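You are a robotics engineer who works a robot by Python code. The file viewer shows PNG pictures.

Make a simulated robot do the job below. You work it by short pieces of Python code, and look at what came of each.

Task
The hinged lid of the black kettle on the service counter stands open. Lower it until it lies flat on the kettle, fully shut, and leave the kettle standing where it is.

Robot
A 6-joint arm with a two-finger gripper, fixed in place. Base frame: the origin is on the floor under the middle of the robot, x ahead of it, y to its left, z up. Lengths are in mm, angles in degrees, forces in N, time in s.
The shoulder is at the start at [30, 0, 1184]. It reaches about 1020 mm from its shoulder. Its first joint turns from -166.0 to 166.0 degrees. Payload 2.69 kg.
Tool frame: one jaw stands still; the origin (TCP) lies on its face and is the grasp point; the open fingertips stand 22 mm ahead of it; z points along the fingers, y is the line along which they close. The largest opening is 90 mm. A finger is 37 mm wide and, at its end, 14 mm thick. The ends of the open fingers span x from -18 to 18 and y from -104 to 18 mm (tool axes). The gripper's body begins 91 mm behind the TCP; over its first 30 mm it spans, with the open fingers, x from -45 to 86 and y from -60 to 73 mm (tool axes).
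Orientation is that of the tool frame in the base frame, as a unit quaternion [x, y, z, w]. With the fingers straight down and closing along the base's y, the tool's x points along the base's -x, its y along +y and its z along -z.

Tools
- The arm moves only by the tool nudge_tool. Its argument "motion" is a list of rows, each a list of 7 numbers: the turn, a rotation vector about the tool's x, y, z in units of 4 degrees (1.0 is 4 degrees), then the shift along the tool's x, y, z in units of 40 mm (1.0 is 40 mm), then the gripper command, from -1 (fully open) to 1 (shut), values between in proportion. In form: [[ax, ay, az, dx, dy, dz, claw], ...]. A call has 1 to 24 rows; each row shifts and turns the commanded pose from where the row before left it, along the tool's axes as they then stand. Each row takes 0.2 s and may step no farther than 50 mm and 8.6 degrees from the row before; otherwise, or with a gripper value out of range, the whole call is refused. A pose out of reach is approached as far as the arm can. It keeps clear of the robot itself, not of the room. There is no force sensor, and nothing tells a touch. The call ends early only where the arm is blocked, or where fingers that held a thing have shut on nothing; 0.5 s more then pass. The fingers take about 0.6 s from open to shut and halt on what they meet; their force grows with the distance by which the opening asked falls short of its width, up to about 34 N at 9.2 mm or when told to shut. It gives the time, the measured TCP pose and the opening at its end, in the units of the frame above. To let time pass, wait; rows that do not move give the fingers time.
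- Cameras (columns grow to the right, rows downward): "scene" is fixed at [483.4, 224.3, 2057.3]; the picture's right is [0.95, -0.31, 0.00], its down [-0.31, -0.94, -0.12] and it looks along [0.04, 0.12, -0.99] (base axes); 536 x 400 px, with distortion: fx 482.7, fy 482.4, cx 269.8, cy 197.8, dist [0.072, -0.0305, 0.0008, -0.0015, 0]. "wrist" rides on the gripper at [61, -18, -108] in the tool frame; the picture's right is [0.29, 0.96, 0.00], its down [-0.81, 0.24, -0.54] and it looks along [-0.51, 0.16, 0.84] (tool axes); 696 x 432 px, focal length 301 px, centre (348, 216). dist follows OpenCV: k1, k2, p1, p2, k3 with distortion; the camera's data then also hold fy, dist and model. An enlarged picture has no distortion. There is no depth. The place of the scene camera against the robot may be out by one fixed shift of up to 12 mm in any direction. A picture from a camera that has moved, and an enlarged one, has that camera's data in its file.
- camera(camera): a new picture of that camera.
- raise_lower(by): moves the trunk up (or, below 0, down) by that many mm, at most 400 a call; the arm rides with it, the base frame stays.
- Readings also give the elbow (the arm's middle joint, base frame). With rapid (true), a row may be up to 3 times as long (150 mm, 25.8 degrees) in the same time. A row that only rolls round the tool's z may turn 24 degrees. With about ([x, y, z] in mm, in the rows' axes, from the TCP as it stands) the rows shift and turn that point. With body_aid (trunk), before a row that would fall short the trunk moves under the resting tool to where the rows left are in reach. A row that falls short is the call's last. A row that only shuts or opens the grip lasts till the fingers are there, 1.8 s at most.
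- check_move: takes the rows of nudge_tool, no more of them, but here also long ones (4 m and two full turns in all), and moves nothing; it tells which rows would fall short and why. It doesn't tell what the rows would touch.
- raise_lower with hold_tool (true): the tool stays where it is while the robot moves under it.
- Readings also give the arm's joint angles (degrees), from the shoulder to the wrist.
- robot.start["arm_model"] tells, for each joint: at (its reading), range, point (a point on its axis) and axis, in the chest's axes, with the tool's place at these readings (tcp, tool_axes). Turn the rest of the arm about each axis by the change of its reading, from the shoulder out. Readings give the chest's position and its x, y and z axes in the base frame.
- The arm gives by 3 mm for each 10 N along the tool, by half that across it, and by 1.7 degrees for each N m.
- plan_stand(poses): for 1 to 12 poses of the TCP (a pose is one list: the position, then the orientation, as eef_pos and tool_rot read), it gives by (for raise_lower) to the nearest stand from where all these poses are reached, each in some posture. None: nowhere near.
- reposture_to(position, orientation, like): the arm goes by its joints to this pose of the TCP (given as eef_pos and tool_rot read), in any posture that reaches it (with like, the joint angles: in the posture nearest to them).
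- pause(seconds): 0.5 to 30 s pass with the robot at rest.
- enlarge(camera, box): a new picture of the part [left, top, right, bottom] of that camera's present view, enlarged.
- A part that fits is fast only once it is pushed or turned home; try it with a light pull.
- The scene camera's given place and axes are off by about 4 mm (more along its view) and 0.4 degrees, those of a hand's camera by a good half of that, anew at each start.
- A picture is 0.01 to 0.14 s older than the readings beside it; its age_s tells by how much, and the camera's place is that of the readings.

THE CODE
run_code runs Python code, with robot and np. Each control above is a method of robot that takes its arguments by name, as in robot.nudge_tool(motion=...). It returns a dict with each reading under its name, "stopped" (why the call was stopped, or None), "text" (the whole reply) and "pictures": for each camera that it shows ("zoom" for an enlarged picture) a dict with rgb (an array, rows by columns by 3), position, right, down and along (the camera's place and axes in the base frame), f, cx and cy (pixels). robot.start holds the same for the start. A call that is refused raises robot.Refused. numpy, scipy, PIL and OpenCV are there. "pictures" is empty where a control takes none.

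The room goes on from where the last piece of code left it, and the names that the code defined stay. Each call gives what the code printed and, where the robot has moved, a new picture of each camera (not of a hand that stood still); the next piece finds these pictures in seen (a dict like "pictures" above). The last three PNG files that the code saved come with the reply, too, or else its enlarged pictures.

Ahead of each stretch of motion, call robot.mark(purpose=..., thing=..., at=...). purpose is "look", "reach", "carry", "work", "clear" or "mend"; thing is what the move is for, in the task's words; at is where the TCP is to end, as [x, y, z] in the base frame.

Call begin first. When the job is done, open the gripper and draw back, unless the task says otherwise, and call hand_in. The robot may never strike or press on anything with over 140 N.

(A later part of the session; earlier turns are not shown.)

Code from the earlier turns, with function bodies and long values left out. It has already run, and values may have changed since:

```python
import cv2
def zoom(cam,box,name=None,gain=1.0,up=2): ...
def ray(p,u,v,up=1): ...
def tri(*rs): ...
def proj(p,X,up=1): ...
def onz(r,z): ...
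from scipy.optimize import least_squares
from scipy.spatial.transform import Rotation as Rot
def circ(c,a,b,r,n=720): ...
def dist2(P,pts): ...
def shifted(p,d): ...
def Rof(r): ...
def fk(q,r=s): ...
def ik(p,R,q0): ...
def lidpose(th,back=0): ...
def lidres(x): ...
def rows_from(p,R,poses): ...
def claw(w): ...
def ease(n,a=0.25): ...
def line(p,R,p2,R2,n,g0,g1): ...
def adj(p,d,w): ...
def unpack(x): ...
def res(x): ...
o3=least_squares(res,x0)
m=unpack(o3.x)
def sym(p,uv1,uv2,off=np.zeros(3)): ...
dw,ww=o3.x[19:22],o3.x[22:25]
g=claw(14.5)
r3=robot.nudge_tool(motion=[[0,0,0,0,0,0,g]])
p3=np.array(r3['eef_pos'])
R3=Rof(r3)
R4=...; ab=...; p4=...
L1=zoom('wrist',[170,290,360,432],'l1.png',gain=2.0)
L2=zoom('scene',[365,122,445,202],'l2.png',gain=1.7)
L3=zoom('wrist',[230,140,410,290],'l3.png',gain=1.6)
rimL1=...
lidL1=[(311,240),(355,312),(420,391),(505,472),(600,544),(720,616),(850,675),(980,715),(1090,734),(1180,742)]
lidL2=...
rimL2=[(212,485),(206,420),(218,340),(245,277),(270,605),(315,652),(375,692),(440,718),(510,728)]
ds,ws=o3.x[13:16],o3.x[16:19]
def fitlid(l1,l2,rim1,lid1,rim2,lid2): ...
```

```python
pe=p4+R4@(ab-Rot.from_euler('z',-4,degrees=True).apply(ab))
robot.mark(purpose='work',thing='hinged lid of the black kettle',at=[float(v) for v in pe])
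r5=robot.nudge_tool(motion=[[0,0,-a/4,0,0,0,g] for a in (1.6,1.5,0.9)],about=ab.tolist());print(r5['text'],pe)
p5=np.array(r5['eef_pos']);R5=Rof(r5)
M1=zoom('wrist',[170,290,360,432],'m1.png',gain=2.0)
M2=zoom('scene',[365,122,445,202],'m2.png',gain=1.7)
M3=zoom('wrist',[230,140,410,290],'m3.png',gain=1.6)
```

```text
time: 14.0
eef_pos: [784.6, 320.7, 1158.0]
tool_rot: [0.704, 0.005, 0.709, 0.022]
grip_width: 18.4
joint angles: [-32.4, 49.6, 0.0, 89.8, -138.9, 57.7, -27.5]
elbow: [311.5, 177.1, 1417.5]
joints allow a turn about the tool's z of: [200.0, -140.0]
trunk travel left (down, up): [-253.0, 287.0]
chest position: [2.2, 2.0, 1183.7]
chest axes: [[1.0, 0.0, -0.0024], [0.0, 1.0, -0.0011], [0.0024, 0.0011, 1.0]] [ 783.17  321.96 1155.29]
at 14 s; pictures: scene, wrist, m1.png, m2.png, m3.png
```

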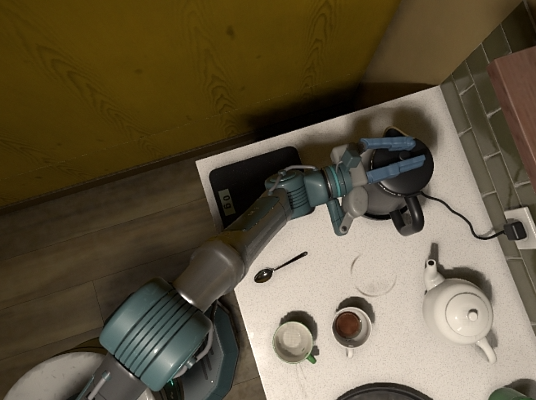

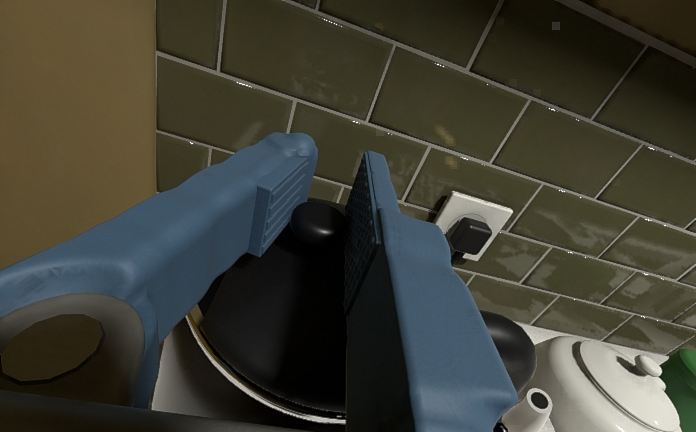

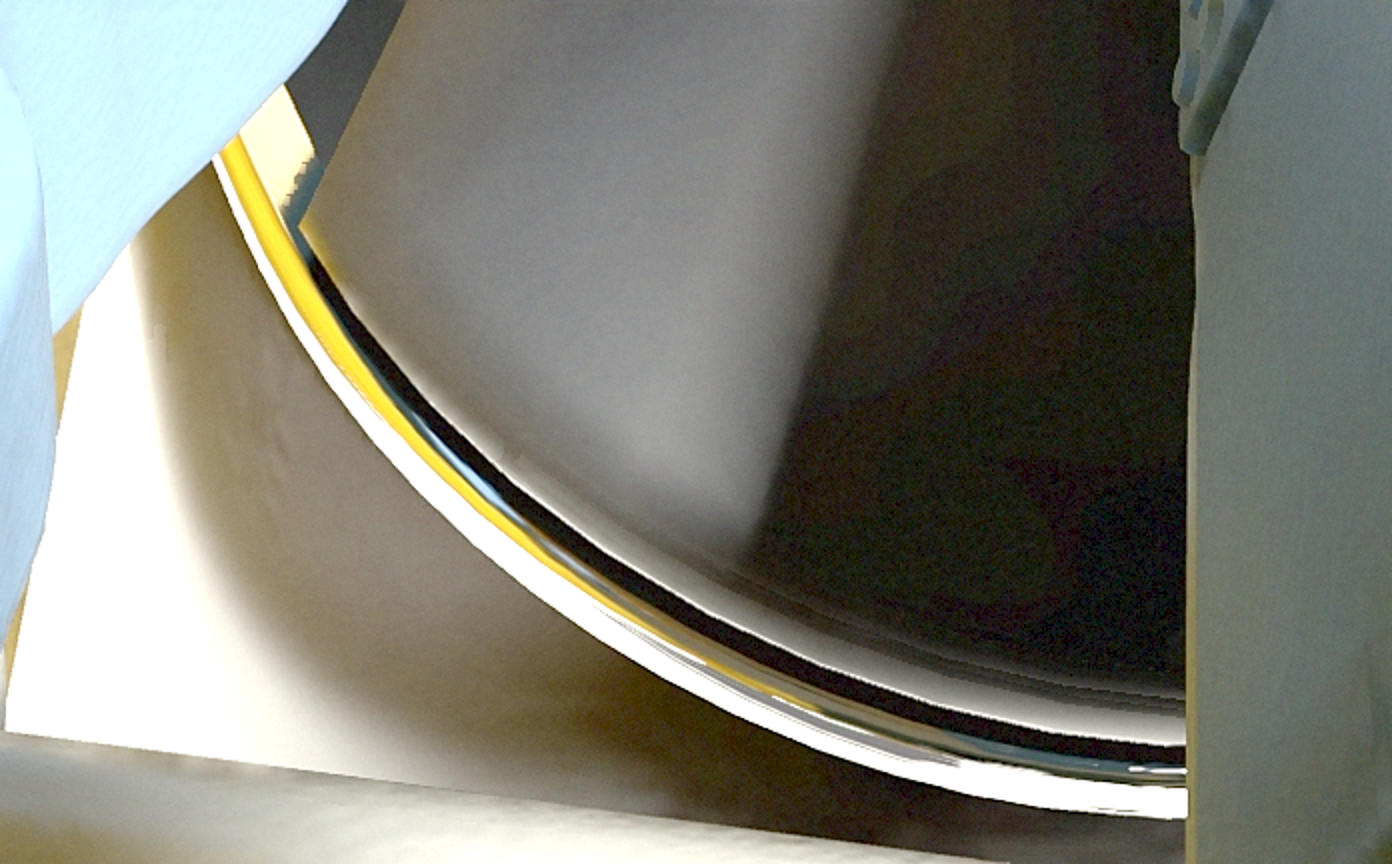

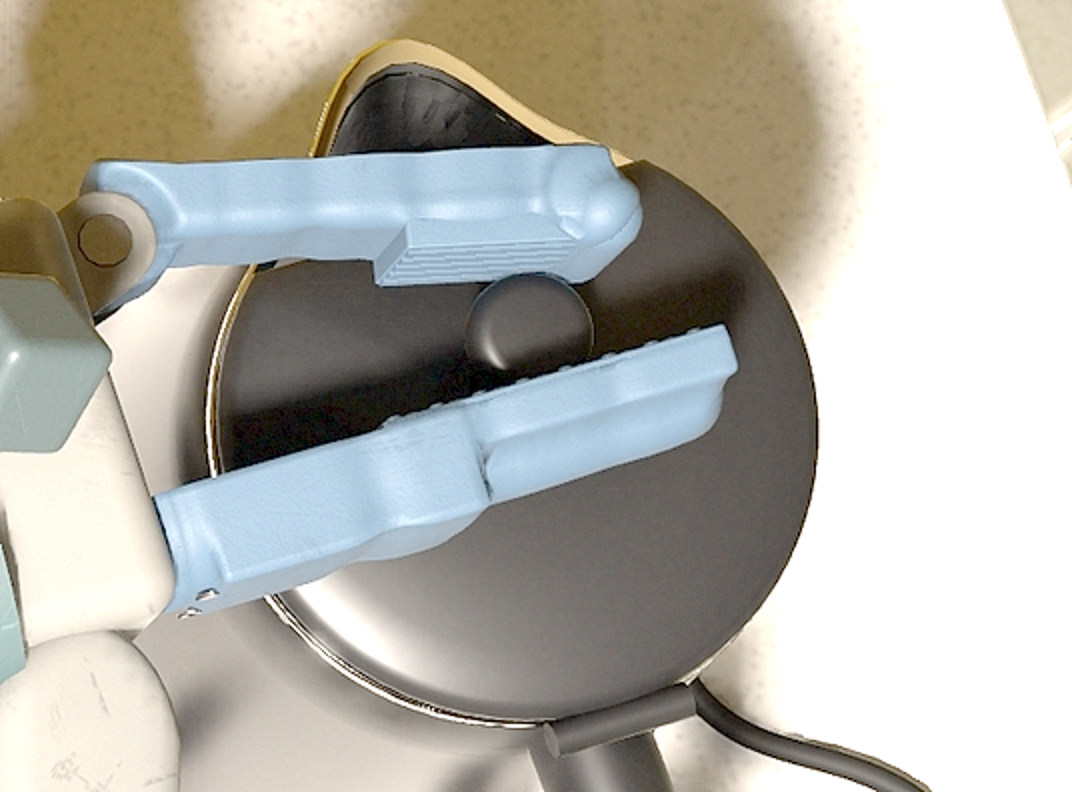

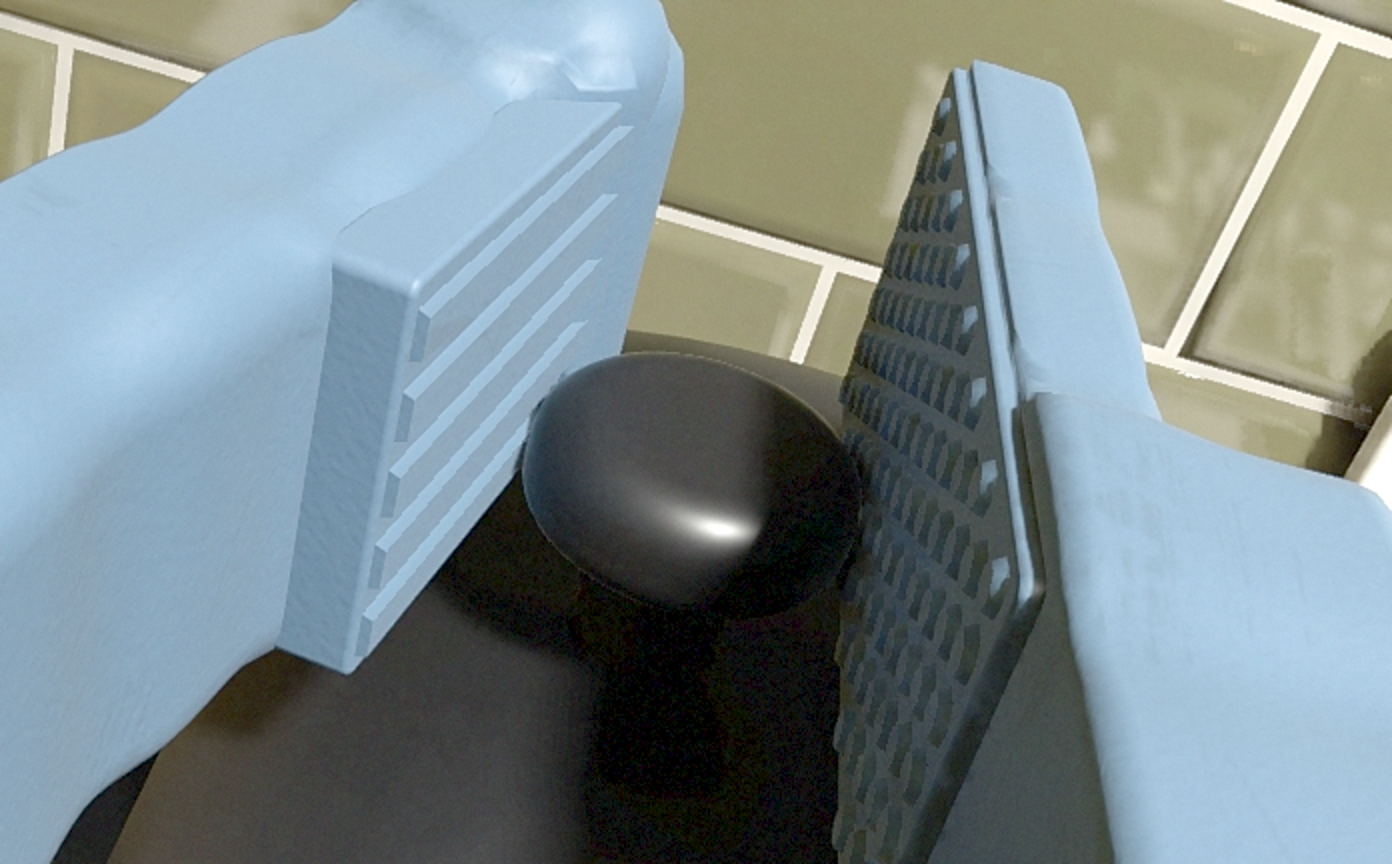

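```python
rimM1=[(213,163),(247,245),(290,332),(345,418),(420,503),(510,578),(620,656),(740,719),(860,767),(980,799),(1080,813),(1180,819)]
lidM1=[(300,229),(355,314),(420,390),(505,470),(600,541),(720,615),(850,674),(980,715),(1090,736),(1180,746)]
lidM2=[(645,160),(715,201),(770,260),(804,330),(818,420),(808,510),(775,591),(728,648),(520,718),(450,709),(380,685),(318,642),(221,468),(219,400),(233,330),(255,275)]
rimM2=[(210,475),(205,420),(217,340),(244,277),(267,602),(315,651),(375,691),(440,717),(510,727)]
o5=fitlid(adj(M1,R5@dw,R5@ww),adj(M2,ds,ws),rimM1,lidM1,rimM2,lidM2)
# independent: automatic edge positions
for nm,P_ in (('before',L1),('after',M1)):
    im=cv2.GaussianBlur(P_['rgb'].astype(float).mean(2)**.6,(0,0),1.2)
    out=[]
    for u,v in [(505,471),(720,615),(980,715),(1160,743)]:
        col=im[:,u//2-2:u//2+3].mean(1);gd=np.gradient(col);a=v//2-8
        e1=a+np.argmin(gd[a:a+16]);e2=e1+20+np.argmin(gd[e1+20:e1+75]);out.append((2*int(e1),2*int(e2)))
    print(nm,out)
```

```text
c,r,rl,h,tilt,dy [ 778.27  321.53 1117.91   60.75   59.93    5.84    0.74   -0.07   -2.34
    0.51] [0.65 0.14 1.13 0.25 0.11 0.52 0.52 0.21 0.27 0.28] 14.51084475299077
before [(472, 598), (618, 730), (714, 814), (740, 824)]
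after [(474, 568), (620, 706), (716, 794), (744, 816)]
at 14 s; pictures: none, as the robot has not moved
```

```python
pend=p5+np.array([-150,-8,40.])
robot.mark(purpose='clear',thing='hinged lid of the black kettle',at=[float(v) for v in pend])
pa=p5+[0,0,1.5]
P=[(pa,R5,claw(28)),(pa,R5,claw(42))]
ctrl=p5+np.array([-15,-8,28.])
for u in ease(10,0.35):
    P.append(((1-u)**2*pa+2*u*(1-u)*ctrl+u*u*pend,R5,max(-1,claw(42+48*min(1,1.6*u)))))
r6=robot.nudge_tool(motion=rows_from(p5,R5,P));print(r6['text'])
p6=np.array(r6['eef_pos']);R6=Rof(r6)
w=robot.camera(camera='wrist')['pictures']['wrist'];u,v=proj(w,o5.x[:3])[0]
N1=zoom('wrist',[int(u-95),int(v-55),int(u+95),int(v+65)],'n1.png',gain=1.7)
N2=zoom('scene',[335,120,470,240],'n2.png',gain=1.0)
N3=zoom('scene',[365,122,445,202],'n3.png',gain=1.7)
```

```text
time: 17.0
eef_pos: [635.7, 313.0, 1193.2]
tool_rot: [0.706, 0.008, 0.708, 0.024]
grip_width: 89.8
joint angles: [-40.9, 34.1, 0.0, 115.7, -133.8, 68.4, -23.9]
elbow: [227.6, 169.8, 1501.8]
joints allow a turn about the tool's z of: [190.0, -140.0]
trunk travel left (down, up): [-253.0, 287.0]
chest position: [2.5, 2.7, 1183.7]
chest axes: [[1.0, 0.0, -0.0026], [0.0, 1.0, -0.0017], [0.0026, 0.0017, 1.0]]
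at 17 s; pictures: scene, wrist, n1.png, n2.png, n3.png
```

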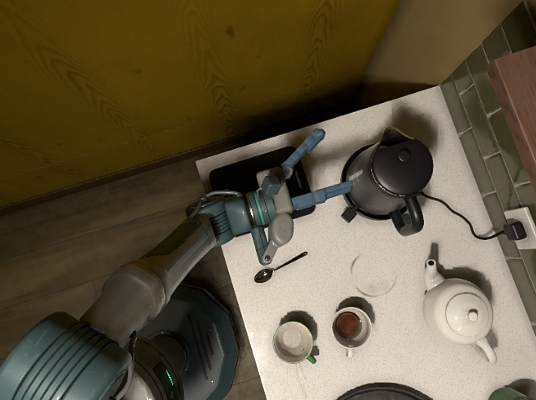

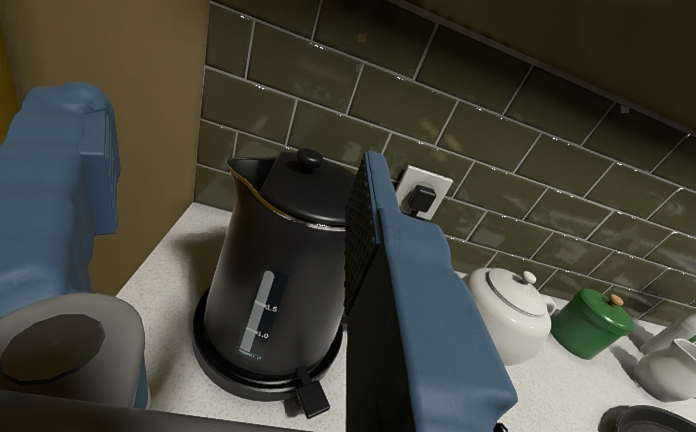

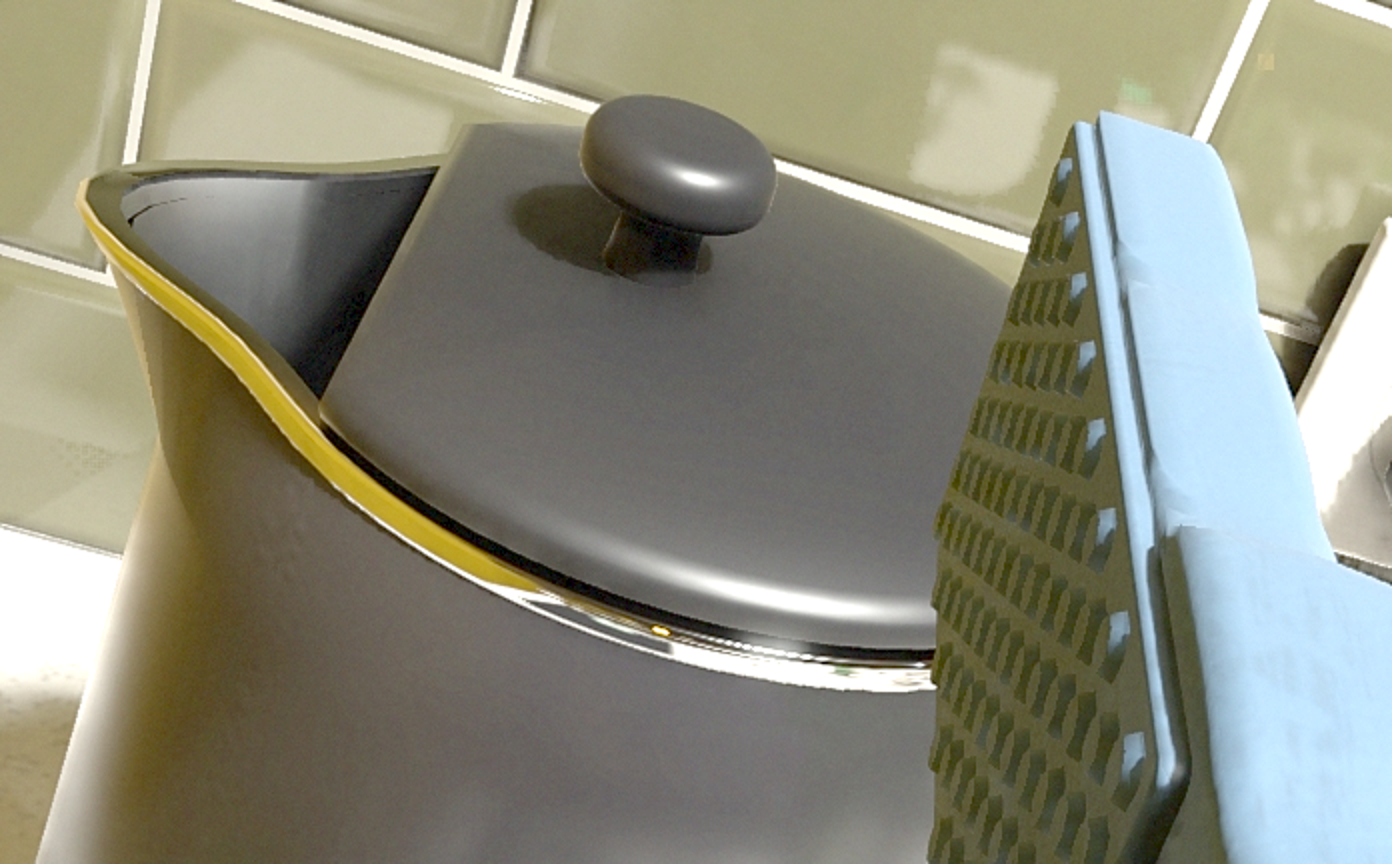

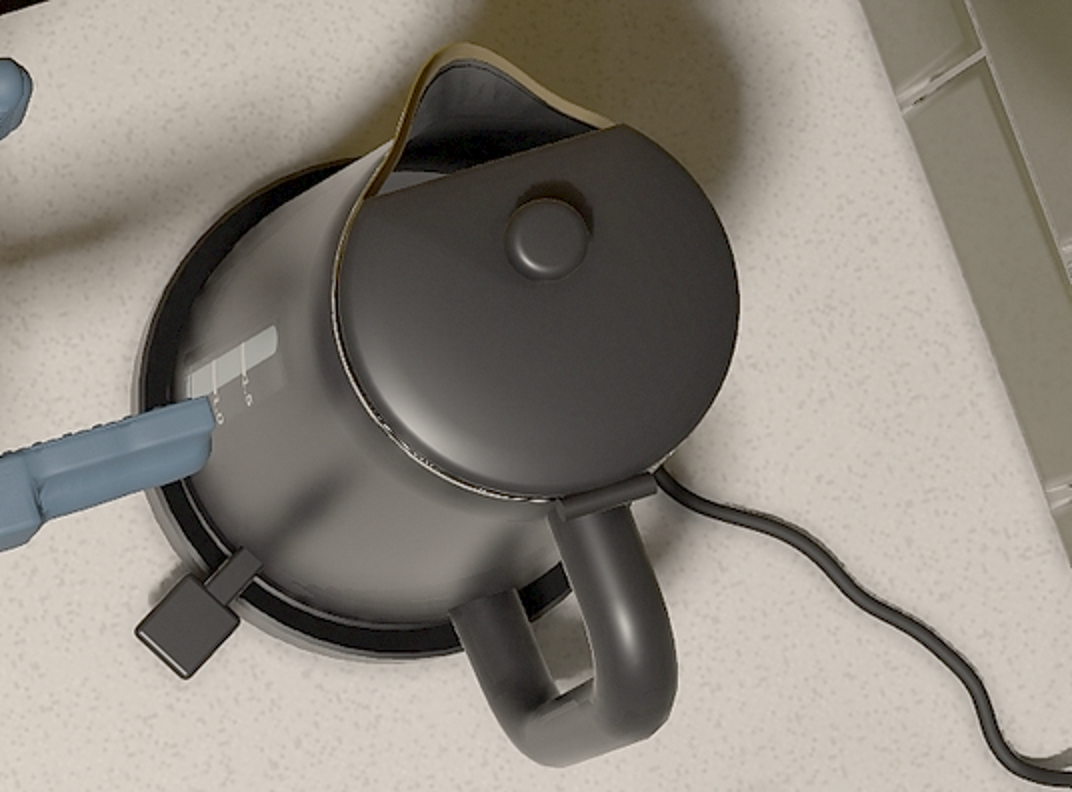

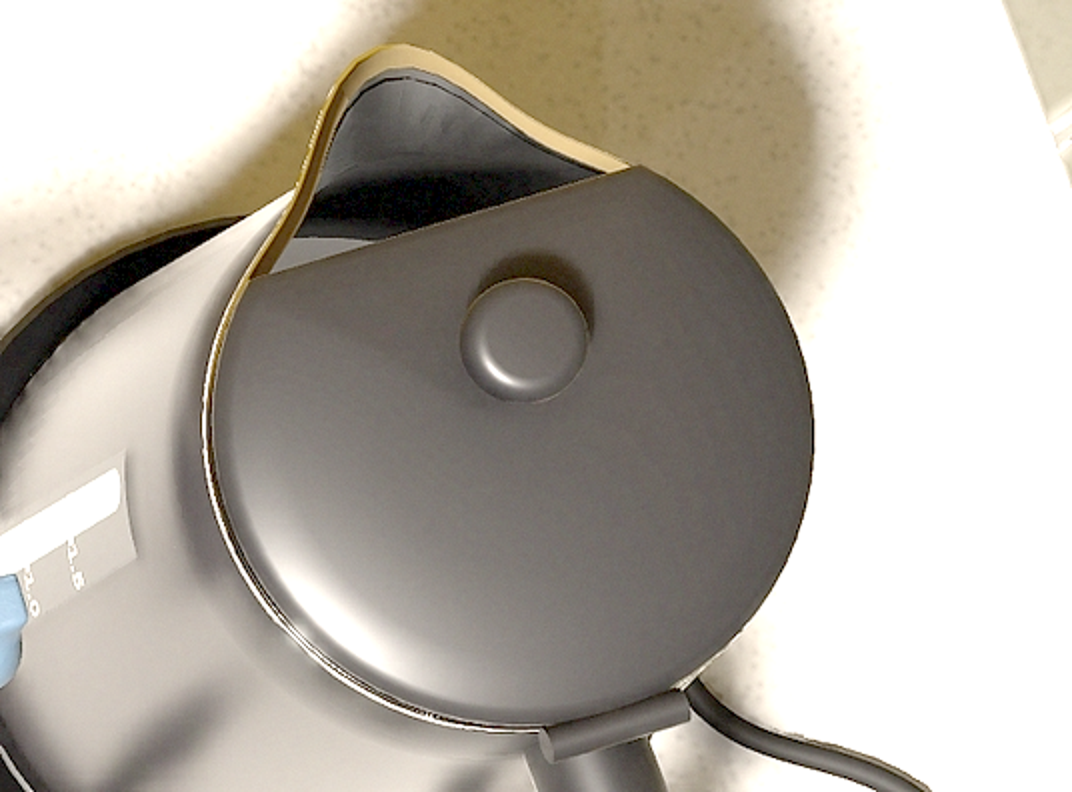

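Request:
hand_in()

```text
Handed in.
```

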